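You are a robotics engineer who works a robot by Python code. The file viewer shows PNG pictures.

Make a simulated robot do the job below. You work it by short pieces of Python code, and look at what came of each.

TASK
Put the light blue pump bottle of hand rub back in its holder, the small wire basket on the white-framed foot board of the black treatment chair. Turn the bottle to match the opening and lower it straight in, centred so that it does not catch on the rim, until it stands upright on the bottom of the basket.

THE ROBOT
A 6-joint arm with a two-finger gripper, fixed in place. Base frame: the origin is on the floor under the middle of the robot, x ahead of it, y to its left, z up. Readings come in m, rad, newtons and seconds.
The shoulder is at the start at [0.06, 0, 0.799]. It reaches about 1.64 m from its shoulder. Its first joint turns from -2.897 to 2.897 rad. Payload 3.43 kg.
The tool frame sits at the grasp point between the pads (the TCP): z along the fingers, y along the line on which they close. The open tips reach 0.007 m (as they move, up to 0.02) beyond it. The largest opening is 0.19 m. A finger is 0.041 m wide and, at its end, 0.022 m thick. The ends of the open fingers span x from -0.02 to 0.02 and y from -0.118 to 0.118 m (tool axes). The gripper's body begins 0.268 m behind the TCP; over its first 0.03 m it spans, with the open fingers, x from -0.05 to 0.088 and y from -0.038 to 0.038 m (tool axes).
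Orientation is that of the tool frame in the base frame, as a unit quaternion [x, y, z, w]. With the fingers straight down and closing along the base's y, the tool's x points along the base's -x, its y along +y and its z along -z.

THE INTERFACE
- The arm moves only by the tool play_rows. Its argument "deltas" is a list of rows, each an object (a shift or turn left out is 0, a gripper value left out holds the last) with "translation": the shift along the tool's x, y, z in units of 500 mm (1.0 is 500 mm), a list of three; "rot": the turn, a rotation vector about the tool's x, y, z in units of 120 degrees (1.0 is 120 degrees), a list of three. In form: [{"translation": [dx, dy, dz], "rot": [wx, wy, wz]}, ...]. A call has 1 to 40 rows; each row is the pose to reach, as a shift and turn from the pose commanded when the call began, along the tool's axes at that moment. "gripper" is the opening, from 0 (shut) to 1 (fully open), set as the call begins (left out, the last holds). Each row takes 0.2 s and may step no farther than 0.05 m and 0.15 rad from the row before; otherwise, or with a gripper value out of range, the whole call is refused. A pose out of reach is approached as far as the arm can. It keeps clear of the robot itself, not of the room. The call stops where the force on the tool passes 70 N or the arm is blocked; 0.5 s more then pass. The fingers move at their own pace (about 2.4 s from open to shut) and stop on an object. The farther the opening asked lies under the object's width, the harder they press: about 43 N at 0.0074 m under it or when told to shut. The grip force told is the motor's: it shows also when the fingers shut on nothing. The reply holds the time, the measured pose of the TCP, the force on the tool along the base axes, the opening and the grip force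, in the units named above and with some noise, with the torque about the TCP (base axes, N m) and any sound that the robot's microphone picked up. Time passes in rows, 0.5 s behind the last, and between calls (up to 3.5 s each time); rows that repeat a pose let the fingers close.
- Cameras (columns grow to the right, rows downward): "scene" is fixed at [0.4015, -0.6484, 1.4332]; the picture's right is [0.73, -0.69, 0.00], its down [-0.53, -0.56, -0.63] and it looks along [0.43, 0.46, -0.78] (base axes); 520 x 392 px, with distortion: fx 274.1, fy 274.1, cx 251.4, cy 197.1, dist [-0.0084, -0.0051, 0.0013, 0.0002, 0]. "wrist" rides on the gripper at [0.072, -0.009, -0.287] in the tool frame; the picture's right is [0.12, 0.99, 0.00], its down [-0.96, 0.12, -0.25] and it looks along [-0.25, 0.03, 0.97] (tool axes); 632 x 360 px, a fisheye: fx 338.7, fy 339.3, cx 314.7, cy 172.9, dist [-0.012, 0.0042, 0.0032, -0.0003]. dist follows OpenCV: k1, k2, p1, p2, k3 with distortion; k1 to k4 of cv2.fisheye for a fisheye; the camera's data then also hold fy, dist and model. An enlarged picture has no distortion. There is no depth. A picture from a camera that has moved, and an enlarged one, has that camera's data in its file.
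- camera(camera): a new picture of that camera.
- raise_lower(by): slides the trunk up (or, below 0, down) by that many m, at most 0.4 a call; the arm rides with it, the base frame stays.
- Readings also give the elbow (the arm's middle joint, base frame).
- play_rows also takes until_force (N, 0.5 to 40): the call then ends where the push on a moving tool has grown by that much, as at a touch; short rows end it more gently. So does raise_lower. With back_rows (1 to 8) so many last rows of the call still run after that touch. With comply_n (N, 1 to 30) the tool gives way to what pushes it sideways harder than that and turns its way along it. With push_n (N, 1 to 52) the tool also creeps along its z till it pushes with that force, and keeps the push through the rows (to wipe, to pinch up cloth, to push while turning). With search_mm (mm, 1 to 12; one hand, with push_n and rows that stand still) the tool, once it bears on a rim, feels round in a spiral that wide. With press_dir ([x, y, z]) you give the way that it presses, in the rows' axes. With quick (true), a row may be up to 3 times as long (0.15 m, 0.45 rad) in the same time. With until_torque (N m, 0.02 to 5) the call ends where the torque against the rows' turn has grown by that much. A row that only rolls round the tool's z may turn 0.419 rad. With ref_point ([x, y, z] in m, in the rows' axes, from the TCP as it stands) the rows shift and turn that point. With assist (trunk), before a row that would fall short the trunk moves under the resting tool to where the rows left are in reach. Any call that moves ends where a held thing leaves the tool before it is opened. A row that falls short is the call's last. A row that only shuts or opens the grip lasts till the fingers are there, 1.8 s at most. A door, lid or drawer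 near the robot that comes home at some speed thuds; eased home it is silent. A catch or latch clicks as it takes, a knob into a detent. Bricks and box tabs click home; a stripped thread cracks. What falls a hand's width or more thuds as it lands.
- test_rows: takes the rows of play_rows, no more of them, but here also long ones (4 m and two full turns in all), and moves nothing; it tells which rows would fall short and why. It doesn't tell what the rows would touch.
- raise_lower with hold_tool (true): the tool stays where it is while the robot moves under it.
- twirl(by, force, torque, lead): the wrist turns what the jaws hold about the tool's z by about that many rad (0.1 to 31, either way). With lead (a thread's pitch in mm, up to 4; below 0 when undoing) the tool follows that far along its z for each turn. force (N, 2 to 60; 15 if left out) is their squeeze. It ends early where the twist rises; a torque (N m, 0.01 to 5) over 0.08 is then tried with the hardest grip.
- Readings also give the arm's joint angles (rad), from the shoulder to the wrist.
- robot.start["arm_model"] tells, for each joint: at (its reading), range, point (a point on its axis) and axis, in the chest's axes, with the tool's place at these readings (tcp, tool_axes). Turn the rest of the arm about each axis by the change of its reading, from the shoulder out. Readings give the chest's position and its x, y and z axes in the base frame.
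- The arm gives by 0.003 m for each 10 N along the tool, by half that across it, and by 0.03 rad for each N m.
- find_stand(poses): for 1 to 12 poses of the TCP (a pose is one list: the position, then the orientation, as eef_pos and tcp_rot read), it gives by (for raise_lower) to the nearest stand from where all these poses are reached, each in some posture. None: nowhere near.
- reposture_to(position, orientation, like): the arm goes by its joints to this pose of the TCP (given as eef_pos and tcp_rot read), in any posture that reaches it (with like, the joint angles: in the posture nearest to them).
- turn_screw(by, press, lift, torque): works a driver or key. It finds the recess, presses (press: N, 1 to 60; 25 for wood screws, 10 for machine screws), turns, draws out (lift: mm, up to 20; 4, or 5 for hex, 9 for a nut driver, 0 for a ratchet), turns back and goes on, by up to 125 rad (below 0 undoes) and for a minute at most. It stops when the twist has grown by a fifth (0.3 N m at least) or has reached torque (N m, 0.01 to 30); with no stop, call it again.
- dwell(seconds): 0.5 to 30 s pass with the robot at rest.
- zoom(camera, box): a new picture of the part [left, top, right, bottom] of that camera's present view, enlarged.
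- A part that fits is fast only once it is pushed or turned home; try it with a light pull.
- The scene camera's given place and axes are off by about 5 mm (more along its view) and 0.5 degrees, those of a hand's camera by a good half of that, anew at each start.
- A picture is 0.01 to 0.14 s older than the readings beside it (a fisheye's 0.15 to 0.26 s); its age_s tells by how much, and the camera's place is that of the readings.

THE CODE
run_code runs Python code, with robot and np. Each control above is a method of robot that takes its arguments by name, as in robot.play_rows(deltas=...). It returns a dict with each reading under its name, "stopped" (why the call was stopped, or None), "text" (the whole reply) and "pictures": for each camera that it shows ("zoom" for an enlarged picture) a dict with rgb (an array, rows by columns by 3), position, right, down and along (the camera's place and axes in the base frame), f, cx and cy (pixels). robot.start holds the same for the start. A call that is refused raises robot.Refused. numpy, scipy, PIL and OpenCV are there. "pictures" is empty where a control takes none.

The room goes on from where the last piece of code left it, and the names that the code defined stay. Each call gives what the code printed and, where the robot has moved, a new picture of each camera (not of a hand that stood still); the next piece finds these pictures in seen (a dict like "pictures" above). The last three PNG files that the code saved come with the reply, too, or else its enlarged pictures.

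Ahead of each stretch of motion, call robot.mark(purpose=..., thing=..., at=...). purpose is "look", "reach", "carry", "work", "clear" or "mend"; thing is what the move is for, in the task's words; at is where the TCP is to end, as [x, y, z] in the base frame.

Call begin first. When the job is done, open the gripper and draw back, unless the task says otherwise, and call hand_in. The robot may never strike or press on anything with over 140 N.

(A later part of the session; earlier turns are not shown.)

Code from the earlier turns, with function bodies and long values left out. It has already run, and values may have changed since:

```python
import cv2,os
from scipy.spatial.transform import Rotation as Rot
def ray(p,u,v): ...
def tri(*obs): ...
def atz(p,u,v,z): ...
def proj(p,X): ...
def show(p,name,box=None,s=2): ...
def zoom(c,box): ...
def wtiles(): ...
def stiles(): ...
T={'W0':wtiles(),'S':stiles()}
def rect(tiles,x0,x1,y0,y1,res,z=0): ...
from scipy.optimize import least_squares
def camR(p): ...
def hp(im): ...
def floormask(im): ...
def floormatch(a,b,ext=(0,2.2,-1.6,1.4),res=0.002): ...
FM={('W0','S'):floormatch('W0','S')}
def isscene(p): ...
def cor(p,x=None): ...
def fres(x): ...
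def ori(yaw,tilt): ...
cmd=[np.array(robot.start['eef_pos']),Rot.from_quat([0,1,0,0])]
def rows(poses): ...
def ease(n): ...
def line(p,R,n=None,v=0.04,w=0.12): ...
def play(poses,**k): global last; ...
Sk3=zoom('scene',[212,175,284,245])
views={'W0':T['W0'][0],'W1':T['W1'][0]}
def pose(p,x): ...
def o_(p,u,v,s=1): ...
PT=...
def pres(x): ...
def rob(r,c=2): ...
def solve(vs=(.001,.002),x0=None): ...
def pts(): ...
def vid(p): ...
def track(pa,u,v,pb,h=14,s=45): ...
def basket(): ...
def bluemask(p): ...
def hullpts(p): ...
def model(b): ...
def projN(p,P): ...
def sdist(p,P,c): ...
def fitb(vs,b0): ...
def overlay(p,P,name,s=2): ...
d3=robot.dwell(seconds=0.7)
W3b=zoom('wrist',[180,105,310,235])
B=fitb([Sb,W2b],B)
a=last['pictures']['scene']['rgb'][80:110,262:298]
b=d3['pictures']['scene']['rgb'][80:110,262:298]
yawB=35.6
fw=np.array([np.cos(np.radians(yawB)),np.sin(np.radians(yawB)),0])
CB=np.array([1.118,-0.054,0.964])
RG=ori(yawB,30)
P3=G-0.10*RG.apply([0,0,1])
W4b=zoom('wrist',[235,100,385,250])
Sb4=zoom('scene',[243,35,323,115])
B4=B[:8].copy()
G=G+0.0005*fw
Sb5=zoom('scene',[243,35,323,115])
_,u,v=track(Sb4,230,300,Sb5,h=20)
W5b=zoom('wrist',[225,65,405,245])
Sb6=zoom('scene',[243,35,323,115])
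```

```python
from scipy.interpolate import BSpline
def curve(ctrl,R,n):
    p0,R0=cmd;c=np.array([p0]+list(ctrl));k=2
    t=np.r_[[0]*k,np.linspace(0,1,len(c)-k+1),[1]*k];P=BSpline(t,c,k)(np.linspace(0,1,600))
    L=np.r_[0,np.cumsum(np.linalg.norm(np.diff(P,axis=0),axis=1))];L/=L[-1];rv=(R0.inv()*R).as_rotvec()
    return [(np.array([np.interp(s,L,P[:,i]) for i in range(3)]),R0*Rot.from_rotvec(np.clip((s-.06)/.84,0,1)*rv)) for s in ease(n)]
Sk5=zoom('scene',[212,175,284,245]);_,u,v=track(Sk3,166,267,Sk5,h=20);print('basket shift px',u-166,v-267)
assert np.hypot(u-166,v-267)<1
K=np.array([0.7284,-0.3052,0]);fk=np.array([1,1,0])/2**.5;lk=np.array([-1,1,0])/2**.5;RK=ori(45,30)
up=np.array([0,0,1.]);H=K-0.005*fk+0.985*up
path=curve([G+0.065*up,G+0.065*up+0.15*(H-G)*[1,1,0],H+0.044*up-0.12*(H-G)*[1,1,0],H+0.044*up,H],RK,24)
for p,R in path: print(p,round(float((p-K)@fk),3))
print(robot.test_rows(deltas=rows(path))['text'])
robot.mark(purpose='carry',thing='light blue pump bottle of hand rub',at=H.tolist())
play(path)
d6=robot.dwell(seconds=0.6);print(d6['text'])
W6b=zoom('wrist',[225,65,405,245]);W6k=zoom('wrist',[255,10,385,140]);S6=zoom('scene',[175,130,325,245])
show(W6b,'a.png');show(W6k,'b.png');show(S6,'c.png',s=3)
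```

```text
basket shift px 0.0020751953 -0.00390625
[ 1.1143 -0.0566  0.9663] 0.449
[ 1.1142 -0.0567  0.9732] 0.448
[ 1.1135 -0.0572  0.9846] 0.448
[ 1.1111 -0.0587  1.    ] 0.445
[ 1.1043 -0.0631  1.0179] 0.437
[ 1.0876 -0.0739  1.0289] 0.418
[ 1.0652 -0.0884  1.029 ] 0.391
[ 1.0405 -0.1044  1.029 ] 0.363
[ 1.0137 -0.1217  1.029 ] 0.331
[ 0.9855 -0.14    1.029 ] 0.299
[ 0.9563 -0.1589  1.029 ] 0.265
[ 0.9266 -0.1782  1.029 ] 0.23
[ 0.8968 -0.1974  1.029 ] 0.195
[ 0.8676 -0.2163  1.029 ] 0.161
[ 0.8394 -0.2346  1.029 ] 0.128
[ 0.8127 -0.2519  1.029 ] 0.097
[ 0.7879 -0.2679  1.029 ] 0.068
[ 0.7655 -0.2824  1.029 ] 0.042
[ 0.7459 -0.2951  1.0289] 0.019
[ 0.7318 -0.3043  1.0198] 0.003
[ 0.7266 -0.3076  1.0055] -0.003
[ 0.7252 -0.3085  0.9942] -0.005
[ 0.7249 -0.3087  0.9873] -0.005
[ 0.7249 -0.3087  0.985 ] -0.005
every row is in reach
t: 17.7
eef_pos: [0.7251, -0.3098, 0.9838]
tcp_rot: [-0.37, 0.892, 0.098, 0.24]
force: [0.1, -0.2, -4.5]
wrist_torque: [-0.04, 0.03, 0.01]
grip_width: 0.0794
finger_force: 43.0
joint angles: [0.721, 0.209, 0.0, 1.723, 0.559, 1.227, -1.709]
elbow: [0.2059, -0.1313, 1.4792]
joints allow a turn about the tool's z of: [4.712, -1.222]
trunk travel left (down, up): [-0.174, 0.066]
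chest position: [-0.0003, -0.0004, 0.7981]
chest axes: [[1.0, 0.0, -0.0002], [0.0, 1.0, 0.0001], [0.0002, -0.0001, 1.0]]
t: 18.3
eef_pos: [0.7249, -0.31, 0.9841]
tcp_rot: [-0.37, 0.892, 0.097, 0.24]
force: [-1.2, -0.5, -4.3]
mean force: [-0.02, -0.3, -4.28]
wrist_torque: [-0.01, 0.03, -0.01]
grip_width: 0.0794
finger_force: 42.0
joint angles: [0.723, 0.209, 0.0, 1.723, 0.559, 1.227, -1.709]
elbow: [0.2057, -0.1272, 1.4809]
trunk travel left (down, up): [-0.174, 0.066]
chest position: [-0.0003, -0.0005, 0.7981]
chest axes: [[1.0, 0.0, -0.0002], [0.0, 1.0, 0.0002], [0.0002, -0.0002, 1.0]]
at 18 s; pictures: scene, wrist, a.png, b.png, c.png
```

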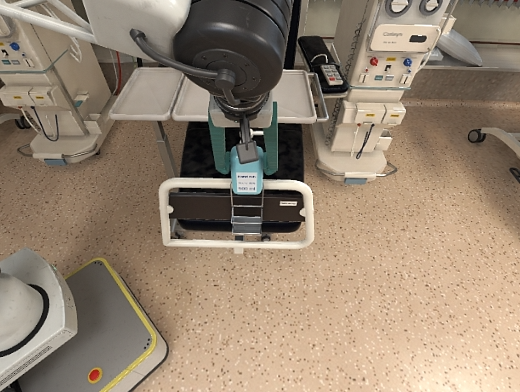

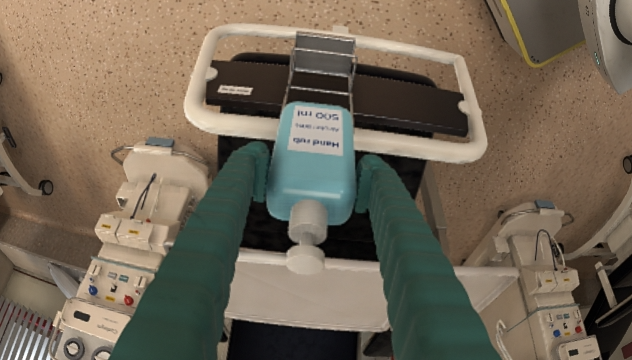

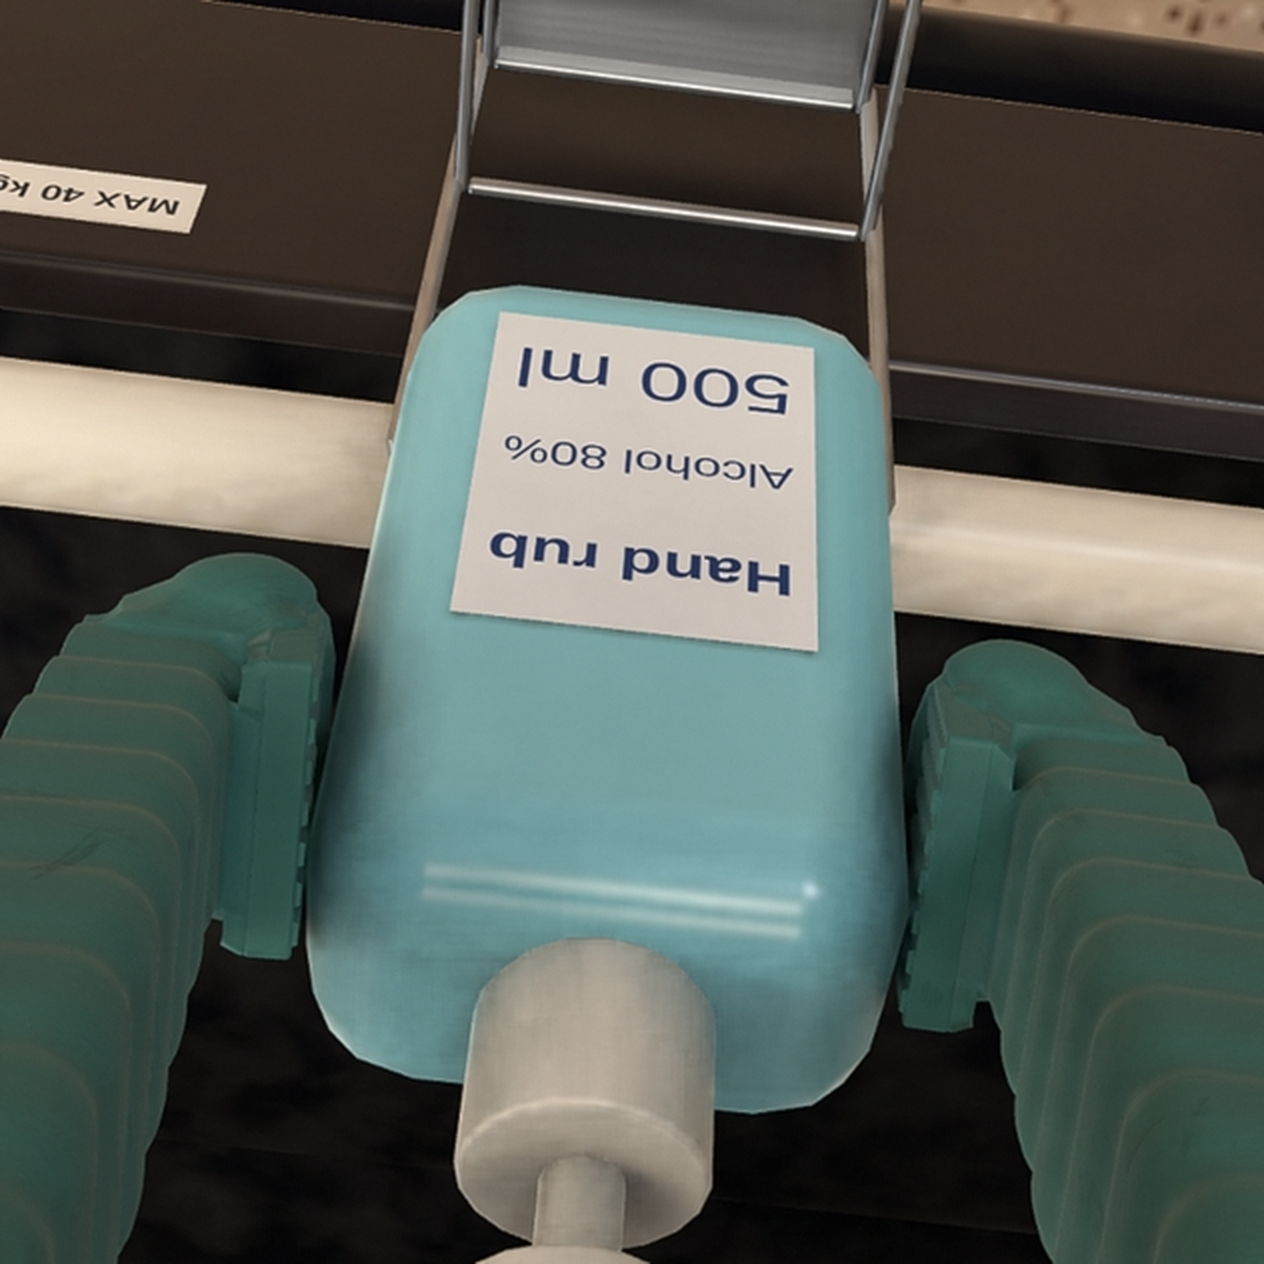

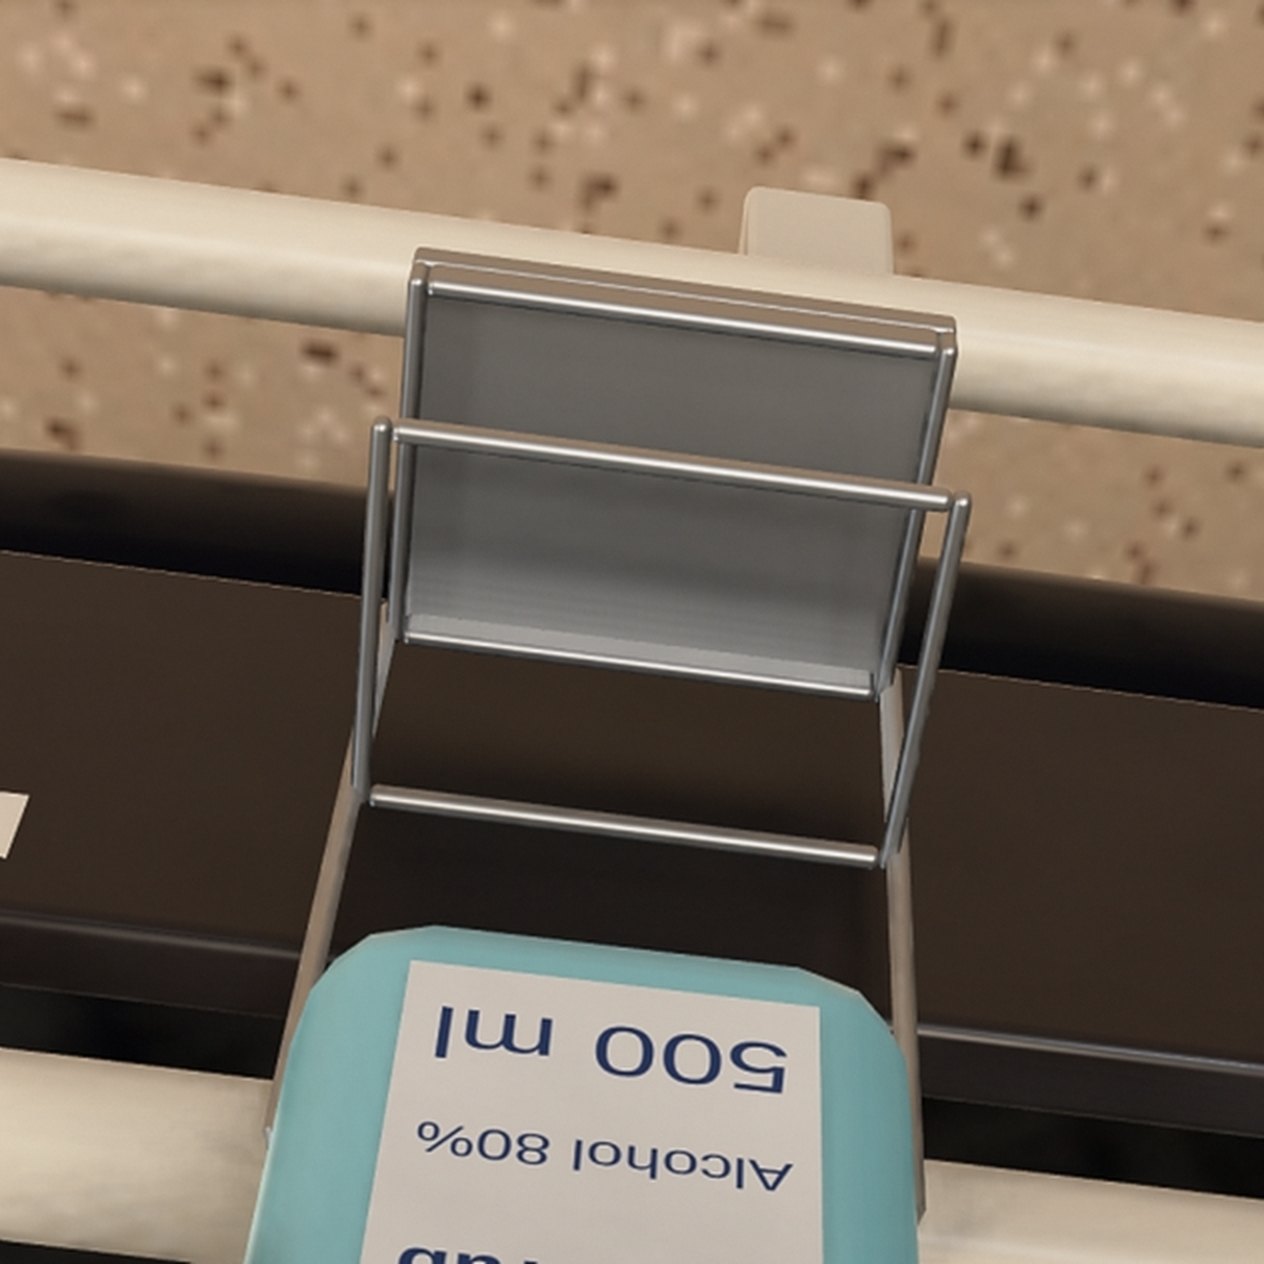

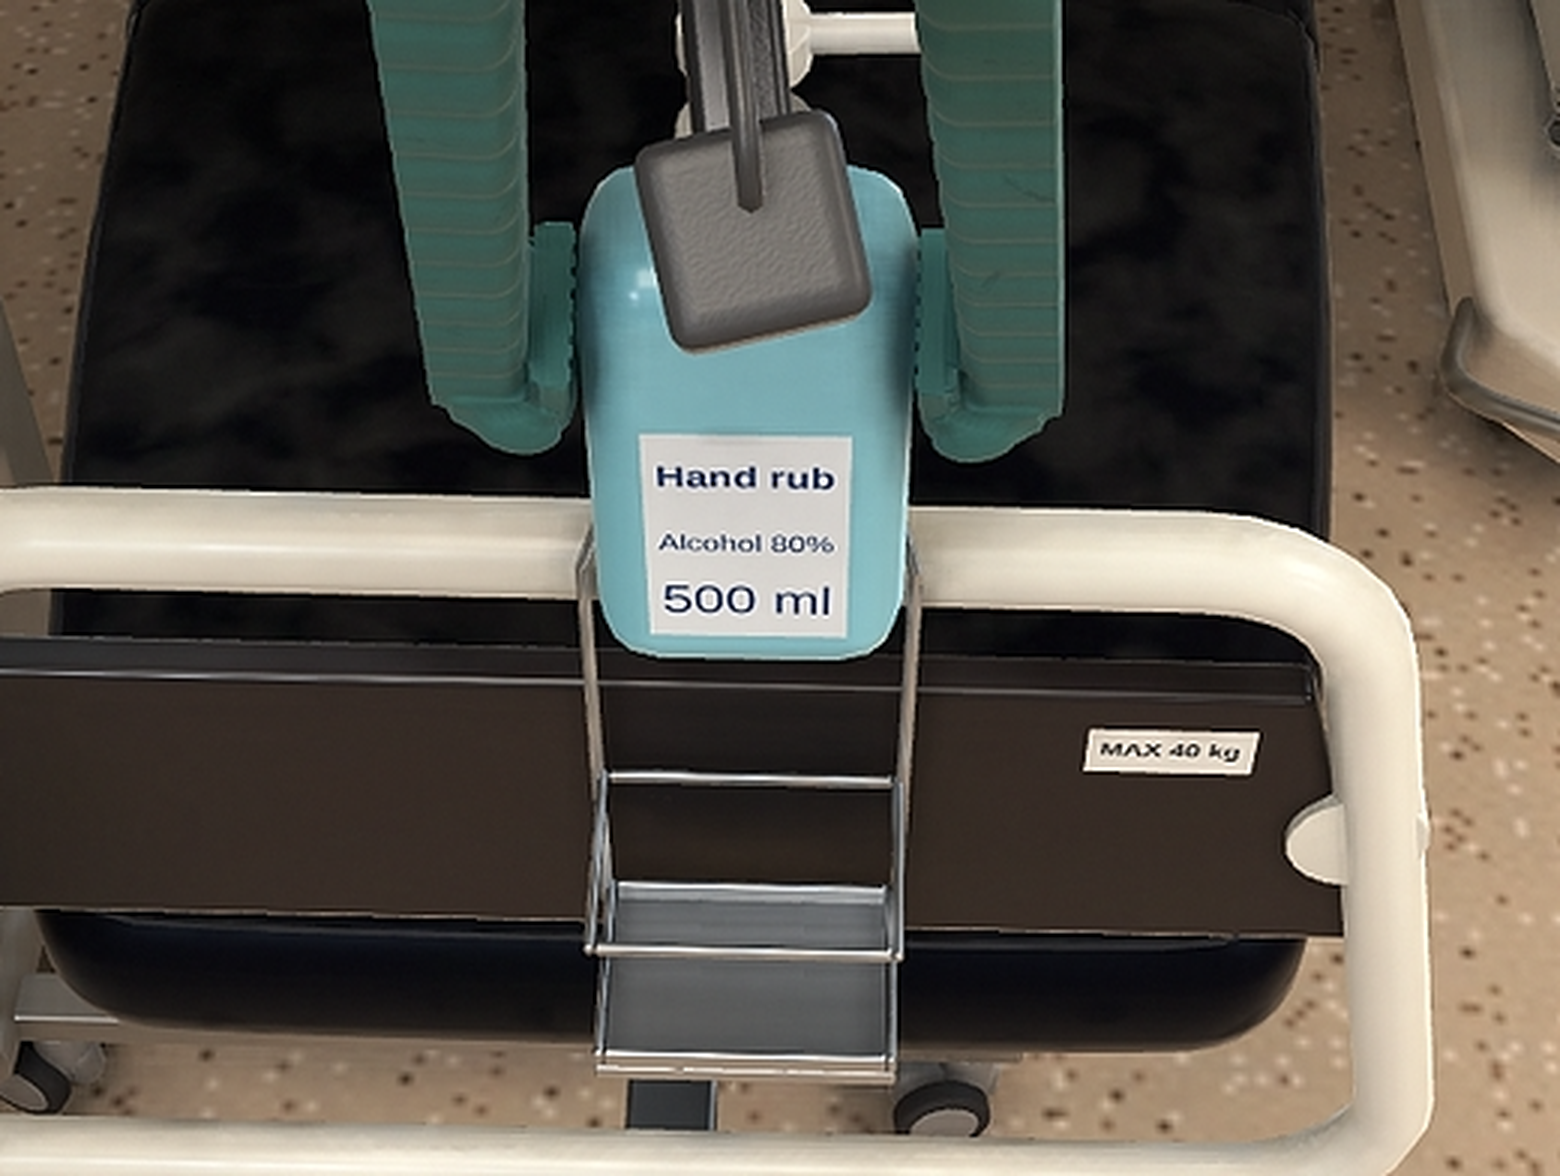

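```python
T['W6']=wtiles();S6b=zoom('scene',[215,152,280,201])
for p in T['W6']+[W6b,W6k]: p['vid']=4
views['W6']=W6b
FM['W6','S1']=floormatch('W6','S1');FM['W6','W2']=floormatch('W6','W2')
for n,uv in dict(tFL=(961,502),tFR=(381,429),tBL=(888,858),tBR=(361,794),lFL=(947,352),lFR=(419,285),lBL=(883,693),lBR=(397,635)).items(): PT[n].append(o_(W6k,*uv,2))
CAL=solve((.0005,.0015));X=pts();Kc,Kl=basket()
show(S6b,'a.png',s=3)
```

```text
[[ 0.0069 -0.0047  0.009  -0.0024  0.0082 -0.0045]
 [ 0.0013 -0.0038 -0.0012  0.0022  0.0048  0.0018]
 [ 0.0003 -0.0004  0.0002 -0.0018 -0.0025  0.001 ]
 [-0.      0.      0.     -0.     -0.     -0.    ]
 [-0.0004  0.0005  0.0001  0.0026  0.0013  0.0005]
 [-0.     -0.0002  0.0002 -0.0016  0.0008 -0.0004]
 [ 0.0002 -0.0001 -0.0006  0.0012  0.0011 -0.0008]]
[0.0001 0.0002 0.0004 0.0006 0.0195] 0.0004041012971086018
tFL [ 0.6763 -0.2942  0.7709] [0.0006, 0.0005, 0.0011, 0.0002]
tFR [ 0.7383 -0.3557  0.7703] [0.0002, 0.0004, 0.0004, 0.0003]
tBL [ 0.7194 -0.2511  0.7705] [0.0002, 0.0001, 0.0002]
tBR [ 0.7806 -0.3127  0.7714] [0.0001, 0.0001, 0.0002]
lFL [ 0.6761 -0.295   0.7157] [0.0005, 0.0005, 0.0002]
lFR [ 0.7376 -0.356   0.7163] [0.0003, 0.0001, 0.0003]
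lBL [ 0.7193 -0.2518  0.7157] [0.0007, 0.0002, 0.0006]
lBR [ 0.7804 -0.3128  0.7165] [0.0001, 0.0004, 0.0004]
hbL [ 0.7172 -0.251   0.8654] [0.0006, 0.0001, 0.0007]
hbR [ 0.7812 -0.3142  0.8644] [0.0001, 0.0001]
heL [ 0.7352 -0.2402  0.8676] [0.0002, 0.0001, 0.0001]
heR [ 0.7913 -0.2967  0.8685] [0.0001, 0.0001]
TL [1.0046 0.0087 0.9525] [0.0006, 0.0004, 0.0002]
TR [ 1.0335 -0.0291  0.951 ] [0.0005, 0.0005, 0.0001]
BL [1.0046 0.0086 0.8828] [0.0006, 0.0006, 0.0]
BR [ 1.0356 -0.0276  0.8787] [0.0003, 0.0003]
TL2 [ 1.0827 -0.0476  0.9526] [0.0002, 0.0002]
BL2 [ 1.0824 -0.0481  0.883 ] [0.0001, 0.0001]
BR2 [ 1.1107 -0.0868  0.8827] [0.0001, 0.0001]
basket [ 0.7287 -0.3034  0.7708] [ 0.7283 -0.3039  0.7161] 0.08676032844392648 0.06078643679575074 45.06952598408404 45.18358702788516
at 18 s; pictures: a.png
```

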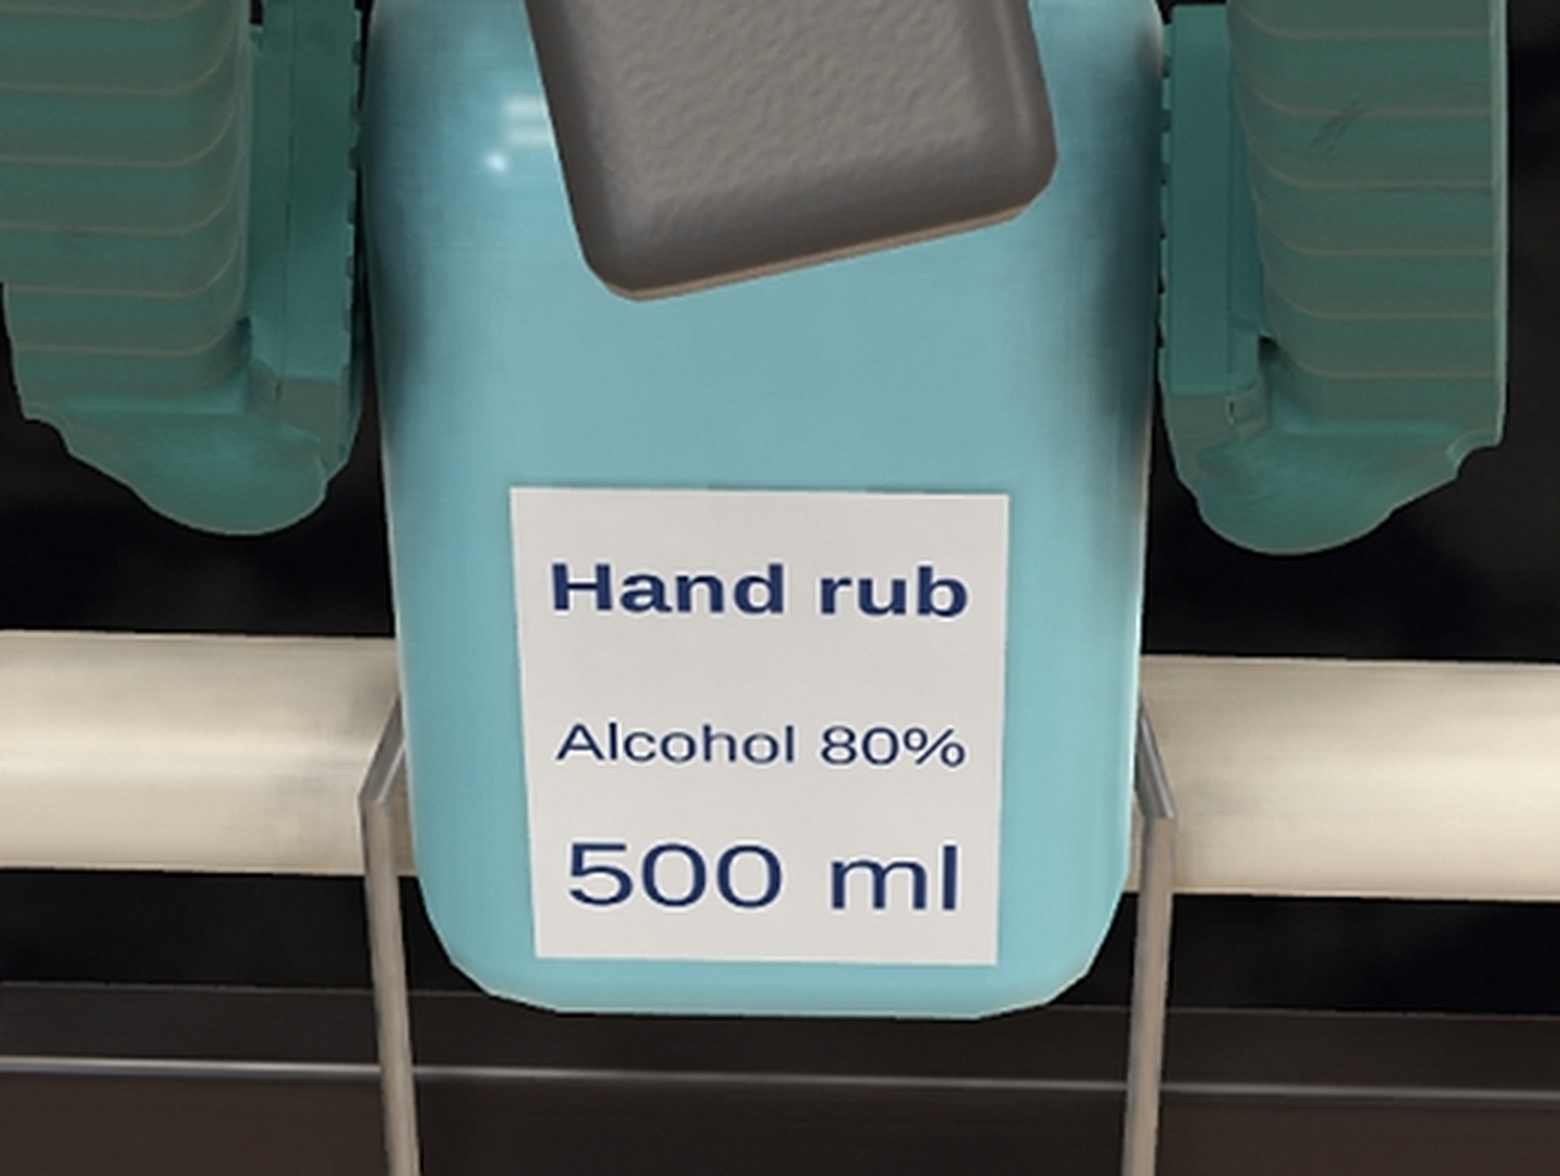

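```python
LB=dict(TL=[0,.024,.0697],TR=[0,-.024,.0697],BL=[0,.024,0],BR=[0,-.024,0])
def labelpose(obs,x0,upright=False):
    def f(y):
        R=Rot.from_euler('ZYX',y[3:],degrees=True)
        return np.r_[np.concatenate([proj(cor(p),R.apply(LB[n])+y[:3])-[u,v] for n,(p,u,v) in obs]),y[4:]*(100 if upright else 1)]
    r=least_squares(f,x0,x_scale=[.001]*3+[1]*3);print(r.x,np.abs(r.fun).max());return r.x
wl=dict(TL=(818,651),TR=(450,611),BL=(813,348),BR=(499,312));sl=dict(TL=(510,488),TR=(1009,494),BL=(536,957),BR=(997,965))
obs=[(n,o_(W6b,*wl[n],2)) for n in wl]+[(n,o_(S6b,*sl[n],3)) for n in sl]
y=labelpose(obs,[0.71,-0.32,0.9,45,0,0]);Ry=Rot.from_euler('ZYX',y[3:],degrees=True)
print('label bottom vs basket: fwd,left',(y[:3]-Kc)@fk,(y[:3]-Kc)@lk)
y3=labelpose([(n[:2],o) for n in('TL2','BL2','BR2') for o in PT[n]],[1.1,-.07,.88,35,0,0],True);R3=Rot.from_euler('ZYX',y3[3:],degrees=True)
def local(p,y,R):
    q=cor(p);q['position']=R.inv().apply(q['position']-y[:3])
    for k in('right','down','along'): q[k]=R.inv().apply(q[k])
    return q
a=local(Sb4,y3,R3);b=local(W3b,y3,R3);c=local(W6b,y,Ry);e=local(S6b,y,Ry)
print('collar top in label frame',tri(o_(a,750,343,3),o_(b,508,966,2),o_(c,583,1178,2)))
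sil=[(a,3,[(660,408),(835,426),(902,510),(851,920),(780,1014),(610,996),(545,920),(570,510),(876,720),(556,720)]),
(c,2,[(520,286),(790,317),(660,301),(884,440),(897,700),(400,410),(352,640),(450,1081),(750,1112),(309,930)]),
(b,2,[(590,102),(850,127),(967,300),(920,560),(880,750),(730,916),(440,256)]),
(e,3,[(570,1012),(970,1018),(397,650),(1142,650),(412,860),(1131,860)])]
def f(q):
    P=model([q[0],q[1],0,q[2],q[3],q[4],2*(q[0]-0.0005),q[5]])
    return np.concatenate([sdist(p,P,(np.array(uv)+.5)/s-.5) for p,s,uv in sil])
r=least_squares(f,[.025,0,-.018,.134,.076,.014],x_scale=.001);print(r.x,np.abs(r.fun).mean());BM=r.x
C=y[:3]+Ry.apply(BM[:3]);print('bottom centre',C,(C-Kc)@fk,(C-Kc)@lk)
```

```text
[ 0.7113 -0.3234  0.9043 45.4505  0.4108 -0.3825] 0.8082348179590895
label bottom vs basket: fwd,left -0.02639052553909702 -0.0018929802358867917
[ 1.0964 -0.0673  0.8829 35.6127  0.0002 -0.0003] 0.7210449727480182
collar top in label frame (array([0.0272, 0.    , 0.1366]), [0.0001, 0.0002, 0.0001])
[ 0.0262 -0.0001 -0.0213  0.1362  0.0764  0.0178] 0.3675086209532747
bottom centre [ 0.7297 -0.305   0.8828] -0.0003821127798834249 -0.0018936274692080064
at 18 s; pictures: none, as the robot has not moved
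```

```python
RK=ori(44.75,30.15)
H2=H+0.0018*lk;H2[2]=0.882
robot.mark(purpose='carry',thing='light blue pump bottle of hand rub',at=H2.tolist())
play(line(H2,RK,n=8))
W7b=zoom('wrist',[225,65,405,245]);S7=zoom('scene',[212,175,284,245])
show(W7b,'a.png');show(S7,'b.png',s=3)
```

```text
t: 20.2
eef_pos: [0.7239, -0.3079, 0.8825]
tcp_rot: [-0.367, 0.893, 0.099, 0.242]
force: [-0.3, 0.4, -5.1]
wrist_torque: [0.0, 0.03, 0.05]
grip_width: 0.0794
finger_force: 42.5
joint angles: [0.723, 0.258, 0.0, 1.869, 0.613, 1.063, -1.822]
elbow: [0.2299, -0.1506, 1.4705]
joints allow a turn about the tool's z of: [4.712, -1.047]
trunk travel left (down, up): [-0.174, 0.066]
chest position: [-0.0002, -0.0005, 0.7981]
chest axes: [[1.0, 0.0, -0.0002], [0.0, 1.0, 0.0002], [0.0002, -0.0002, 1.0]]
at 20 s; pictures: scene, wrist, a.png, b.png
```

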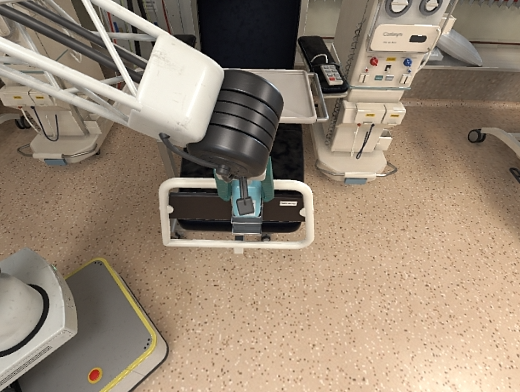

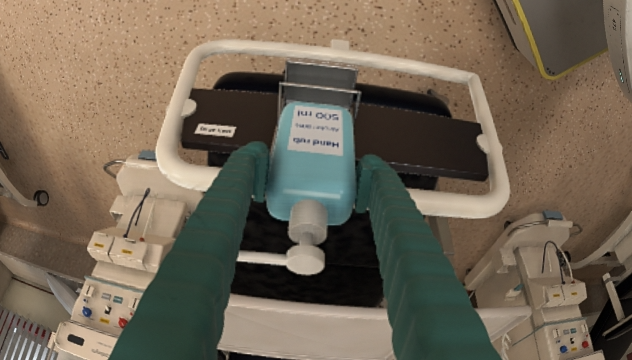

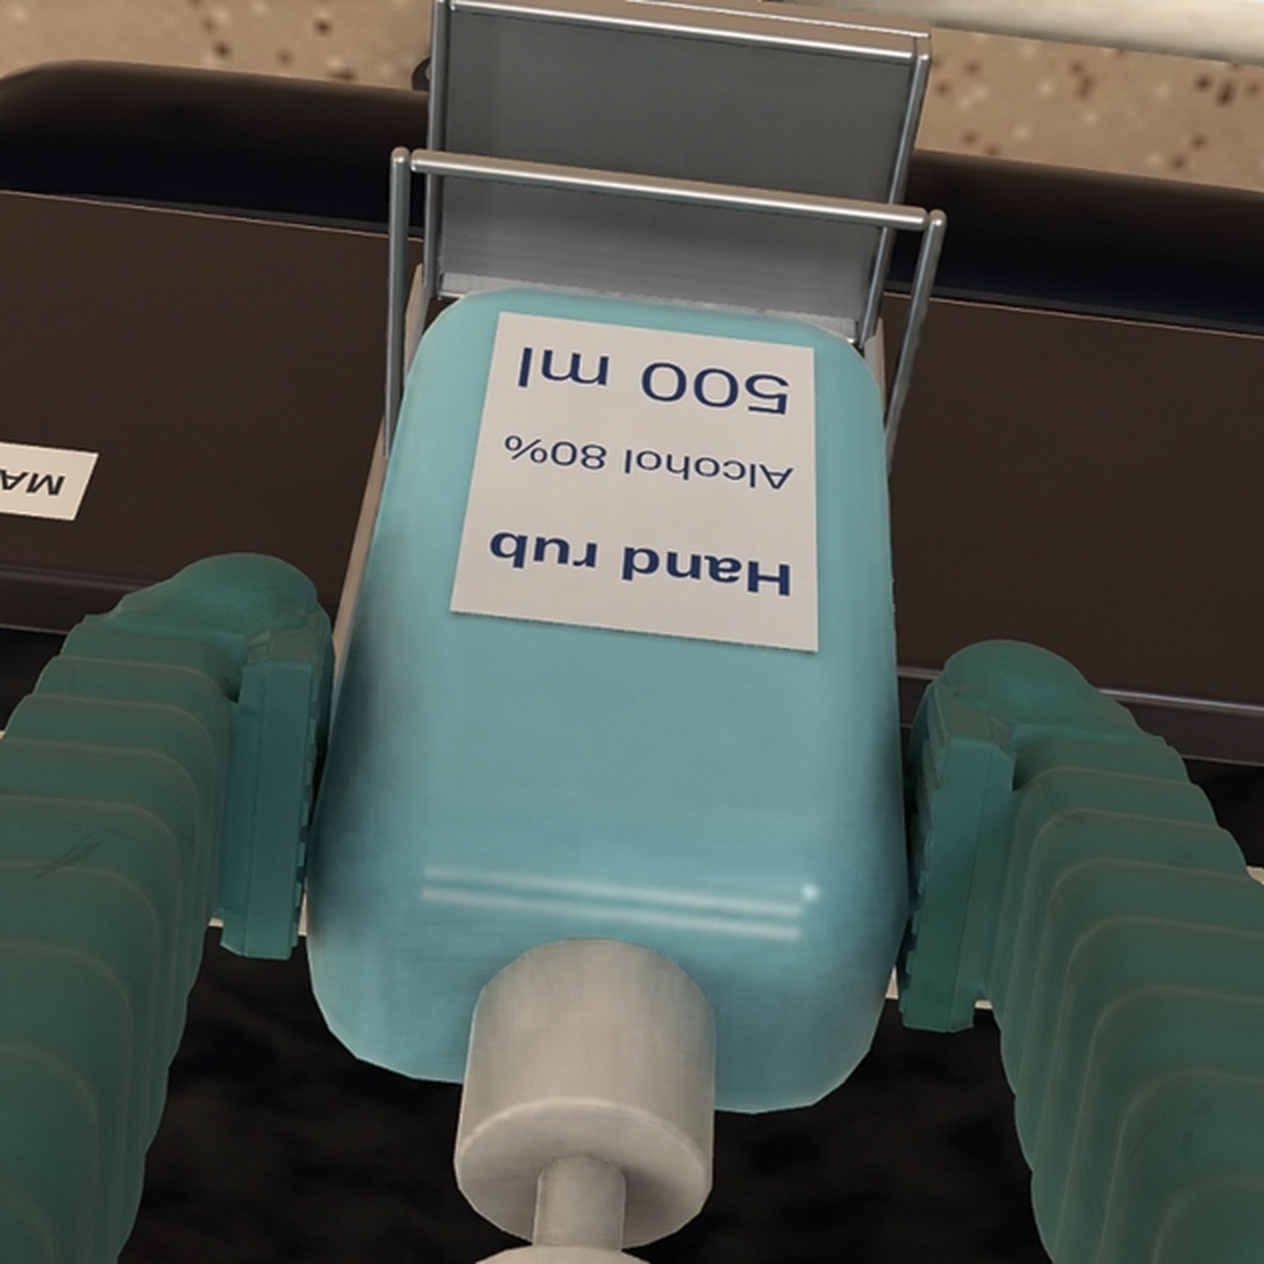

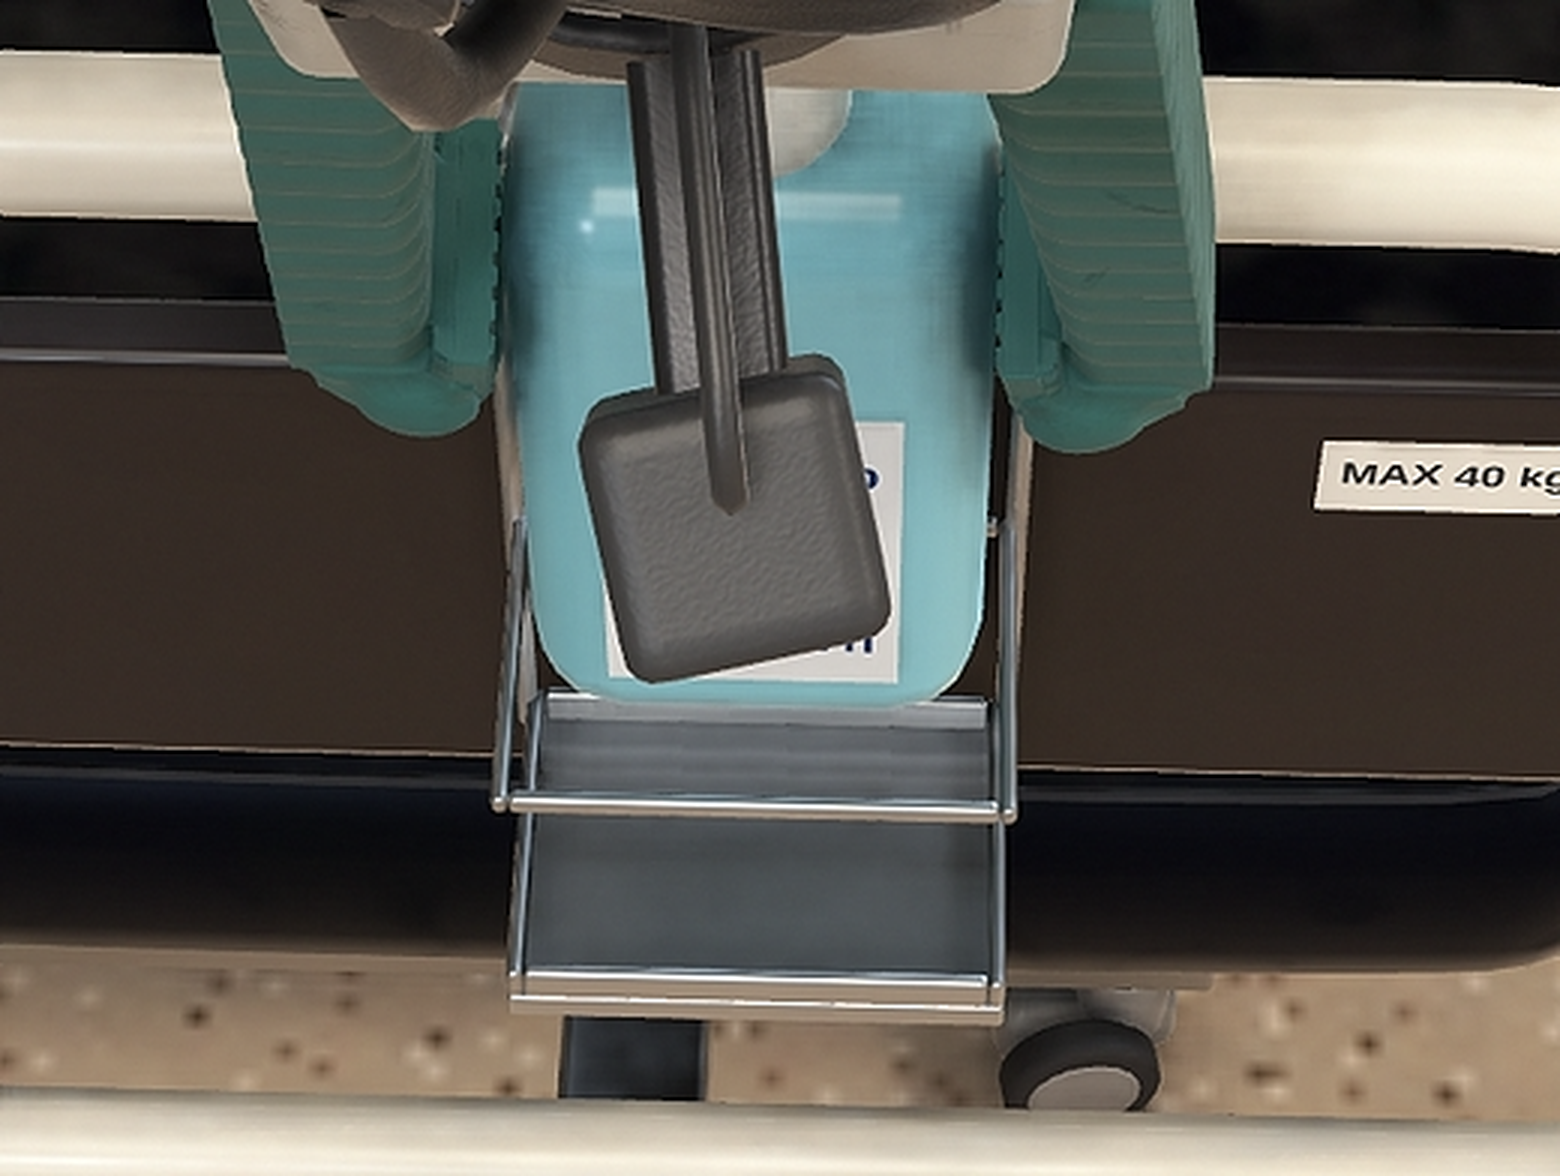

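```python
z=y[2]-(0.9841-last['eef_pos'][2])
a=atz(*o_(cor(S7),610,677,3),z);b=atz(*o_(cor(S7),898,683,3),z);m=(a+b)/2;w=a-b
rim=(atz(*o_(cor(S7),499,803,3),Kc[2])+atz(*o_(cor(S7),1009,814,3),Kc[2]))/2
print('scene: label to front wire centre',(m-rim)@fk,'left',(m-rim)@lk,np.degrees(np.arctan2(w[1],w[0]))-90,np.linalg.norm(w))
m=(atz(*o_(cor(W7b),813,348,2),z)+atz(*o_(cor(W7b),499,312,2),z))/2
a=atz(*o_(cor(W7b),935,221,2),Kc[2]);b=atz(*o_(cor(W7b),400,159,2),Kc[2]);rim=(a+b)/2
print('wrist:',(m-rim)@fk,(m-rim)@lk,np.linalg.norm(a-b),'ideal fwd',0.0304-0.0265)
```

```text
scene: label to front wire centre 0.00438568043601113 left -1.1018607016249779e-05 45.31797227796474 0.047796429535197735
wrist: 0.005454008577961798 0.00020443576294618777 0.08629890176441457 ideal fwd 0.0039000000000000007
at 20 s; pictures: none, as the robot has not moved
```

```python
E=H2-0.0005*fk
zs=list(np.arange(0.877,0.8215,-0.005))+[0.819,0.8165]+list(np.arange(0.815,0.8025,-0.0015))
robot.mark(purpose='carry',thing='light blue pump bottle of hand rub',at=[float(E[0]),float(E[1]),0.810])
play([(np.array([E[0],E[1],z]),RK) for z in zs],until_force=3.5)
W8b=zoom('wrist',[225,65,405,245]);S8=zoom('scene',[212,180,284,250])
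show(W8b,'a.png');show(S8,'b.png',s=3)
```

```text
t: 25.0
eef_pos: [0.7231, -0.3084, 0.8096]
tcp_rot: [-0.367, 0.893, 0.099, 0.24]
force: [0.6, 0.4, -3.3]
wrist_torque: [0.04, 0.04, 0.02]
grip_width: 0.0794
finger_force: 42.3
joint angles: [0.723, 0.312, 0.0, 1.948, 0.658, 0.958, -1.911]
elbow: [0.2573, -0.1728, 1.4593]
joints allow a turn about the tool's z of: [4.887, -1.047]
trunk travel left (down, up): [-0.174, 0.066]
chest position: [-0.0003, -0.0004, 0.7981]
chest axes: [[1.0, 0.0, -0.0001], [0.0, 1.0, 0.0001], [0.0001, -0.0001, 1.0]]
stopped in row 22: the force on the tool changed by as much as was asked; the commanded pose now lies on the row's line, as far along as the tool got
at 25 s; pictures: scene, wrist, a.png, b.png
```

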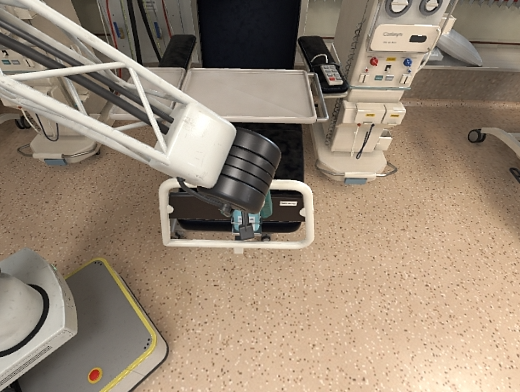

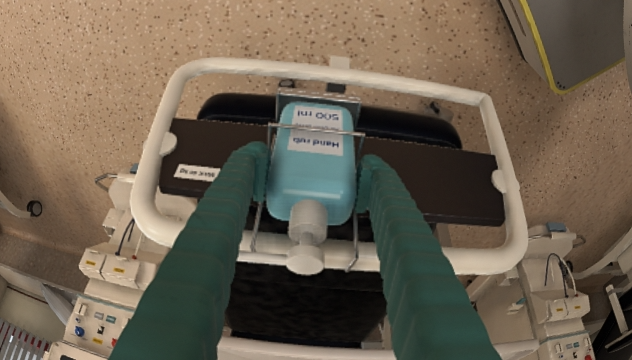

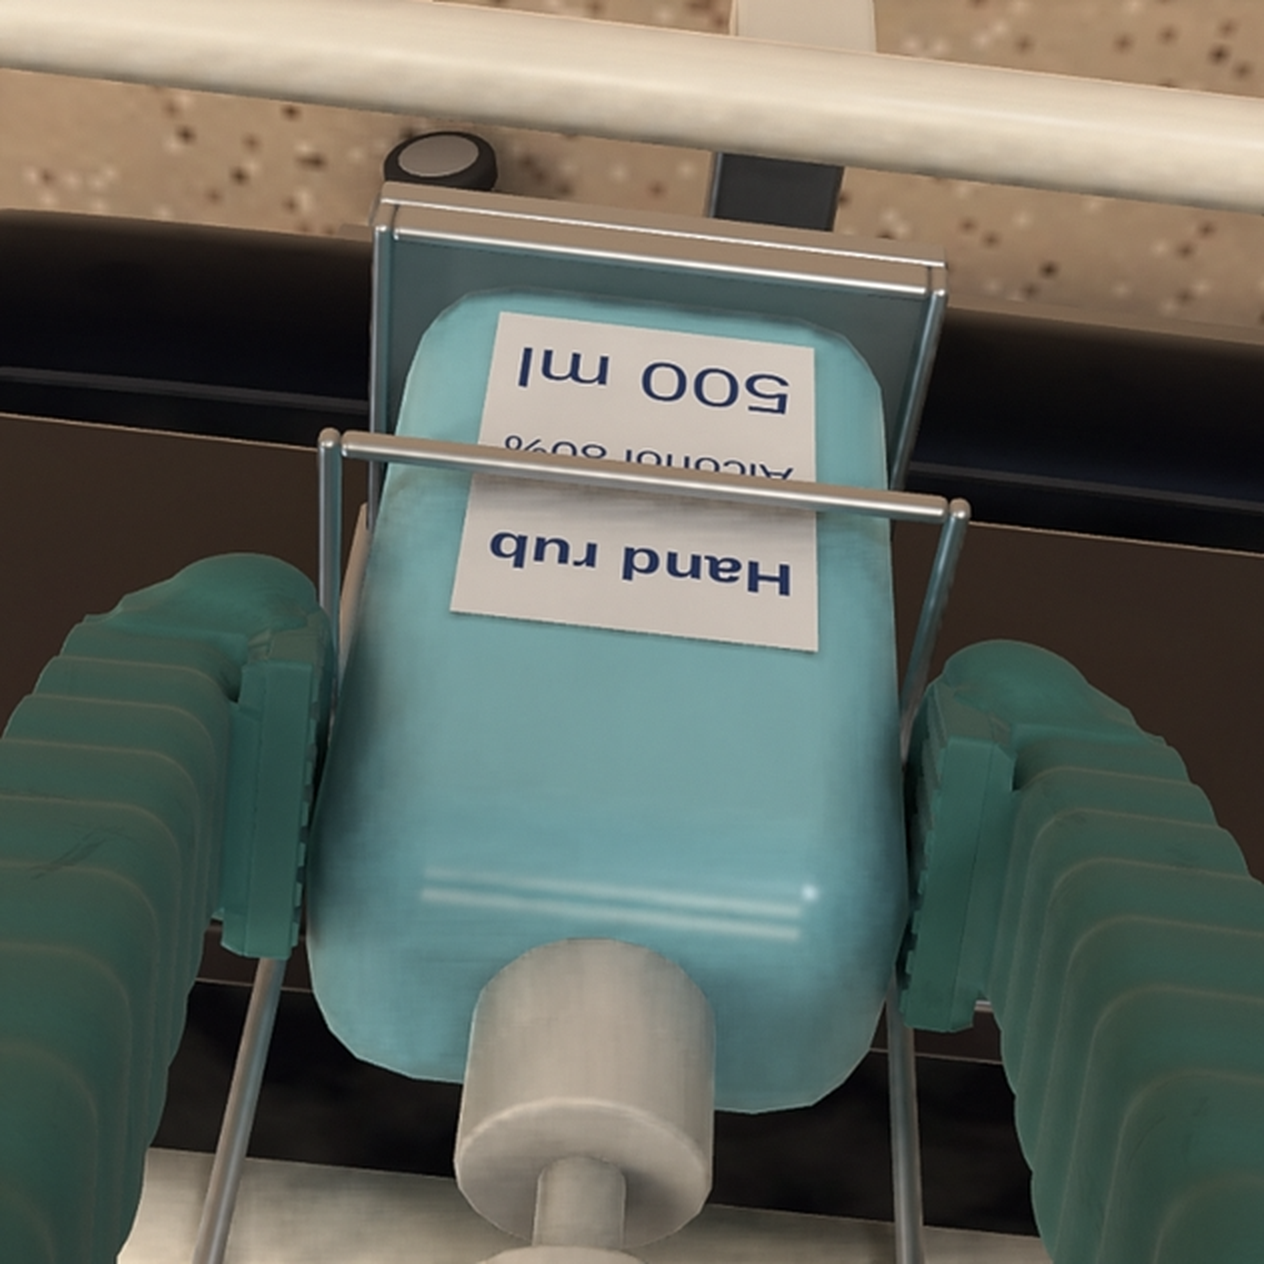

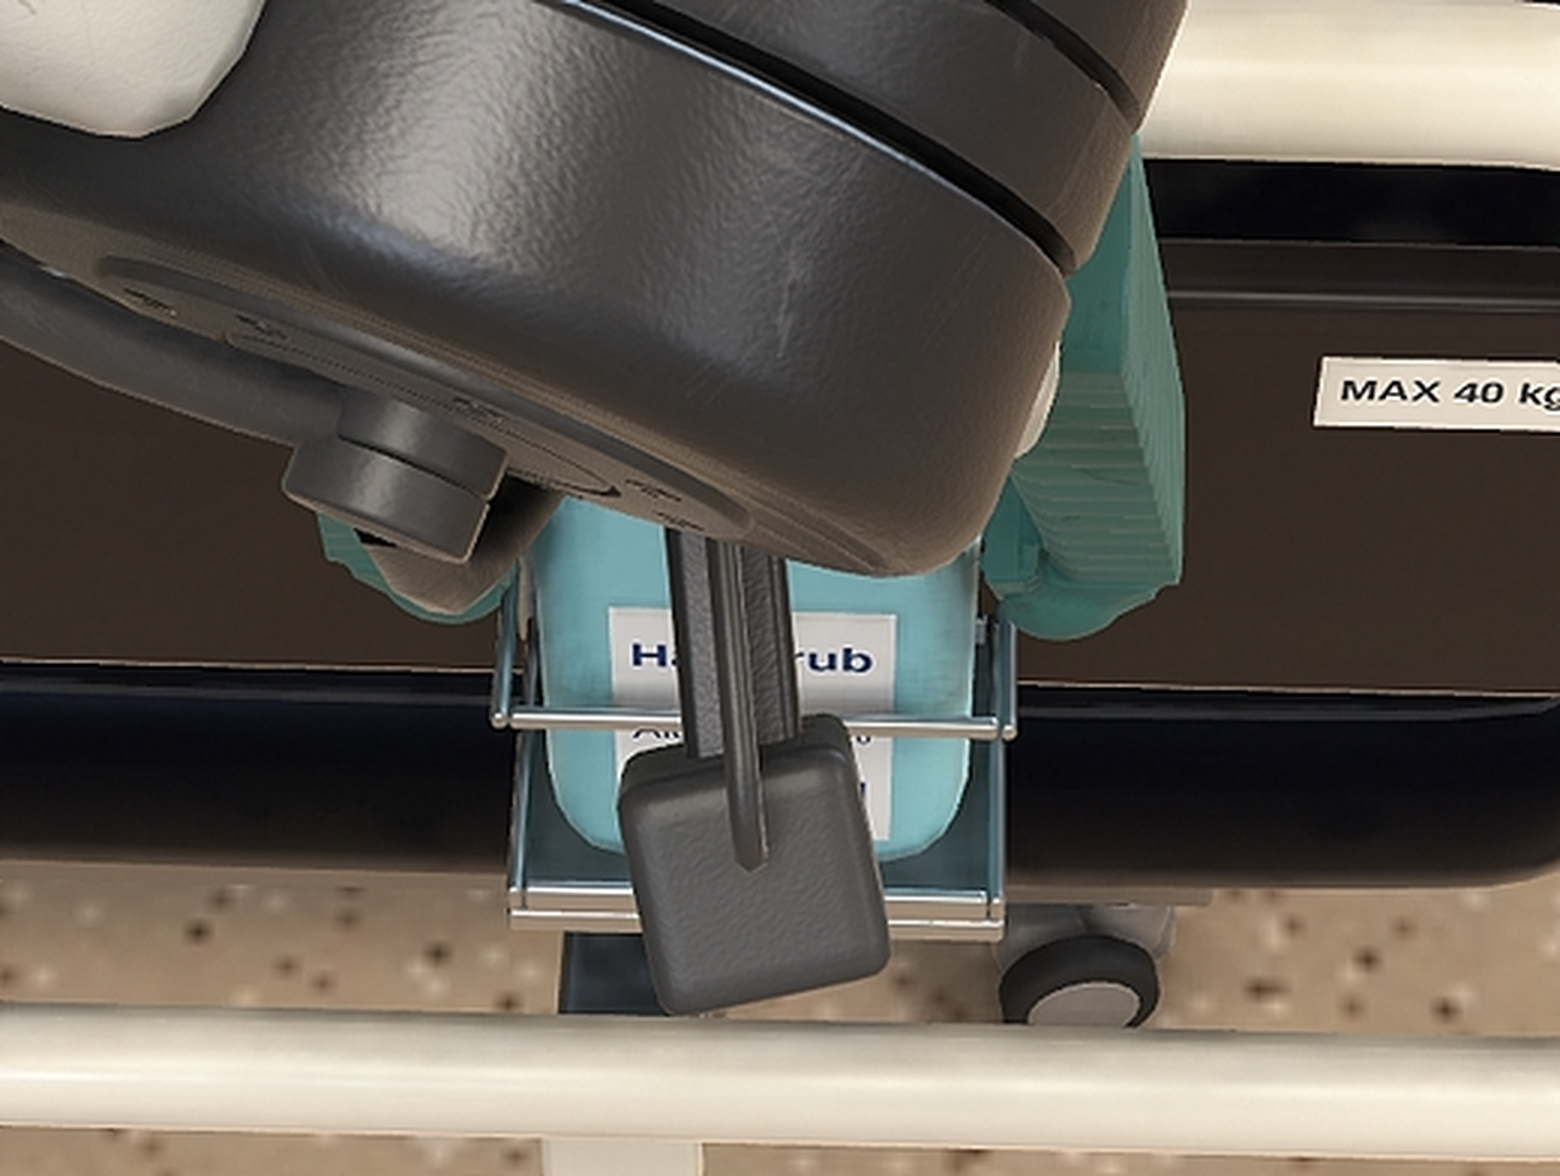

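```python
cmd[1]=RK;p0=cmd[0].copy();zt=RK.apply([0,0,1])
Q=p0-0.11*zt;Q2=Q+0.10*up
robot.mark(purpose='clear',thing='light blue pump bottle of hand rub',at=Q2.tolist())
play([(p0,RK)],gripper=0.68)
assert last['grip_width']>0.12
play(curve([Q,Q2],RK,11))
W9=zoom('wrist',[245,20,395,170]);S9=zoom('scene',[195,160,300,245])
show(W9,'a.png');show(S9,'b.png',s=3)
```

```text
t: 26.4
eef_pos: [0.7233, -0.3087, 0.8091]
tcp_rot: [-0.367, 0.893, 0.099, 0.24]
force: [0.6, 0.4, -0.5]
mean force: [0.19, 0.16, -0.58]
wrist_torque: [-0.01, -0.04, 0.01]
grip_width: 0.1288
finger_force: 0.1
joint angles: [0.723, 0.312, 0.0, 1.948, 0.658, 0.958, -1.911]
elbow: [0.2577, -0.1736, 1.4589]
joints allow a turn about the tool's z of: [4.887, -1.047]
trunk travel left (down, up): [-0.174, 0.066]
chest position: [-0.0004, -0.0004, 0.7981]
chest axes: [[1.0, 0.0, -0.0001], [0.0, 1.0, 0.0001], [0.0001, -0.0001, 1.0]]
t: 29.1
eef_pos: [0.6843, -0.3479, 1.0047]
tcp_rot: [-0.368, 0.893, 0.099, 0.238]
force: [-0.4, -0.3, -0.1]
wrist_torque: [-0.01, 0.01, 0.01]
grip_width: 0.1288
finger_force: 0.0
joint angles: [0.803, 0.199, 0.0, 1.698, 0.546, 1.297, -1.749]
elbow: [0.188, -0.1366, 1.4824]
joints allow a turn about the tool's z of: [4.712, -1.222]
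trunk travel left (down, up): [-0.174, 0.066]
chest position: [-0.0004, -0.0004, 0.7981]
chest axes: [[1.0, 0.0, 0.0], [0.0, 1.0, 0.0001], [0.0, -0.0001, 1.0]]
at 29 s; pictures: scene, wrist, a.png, b.png
```

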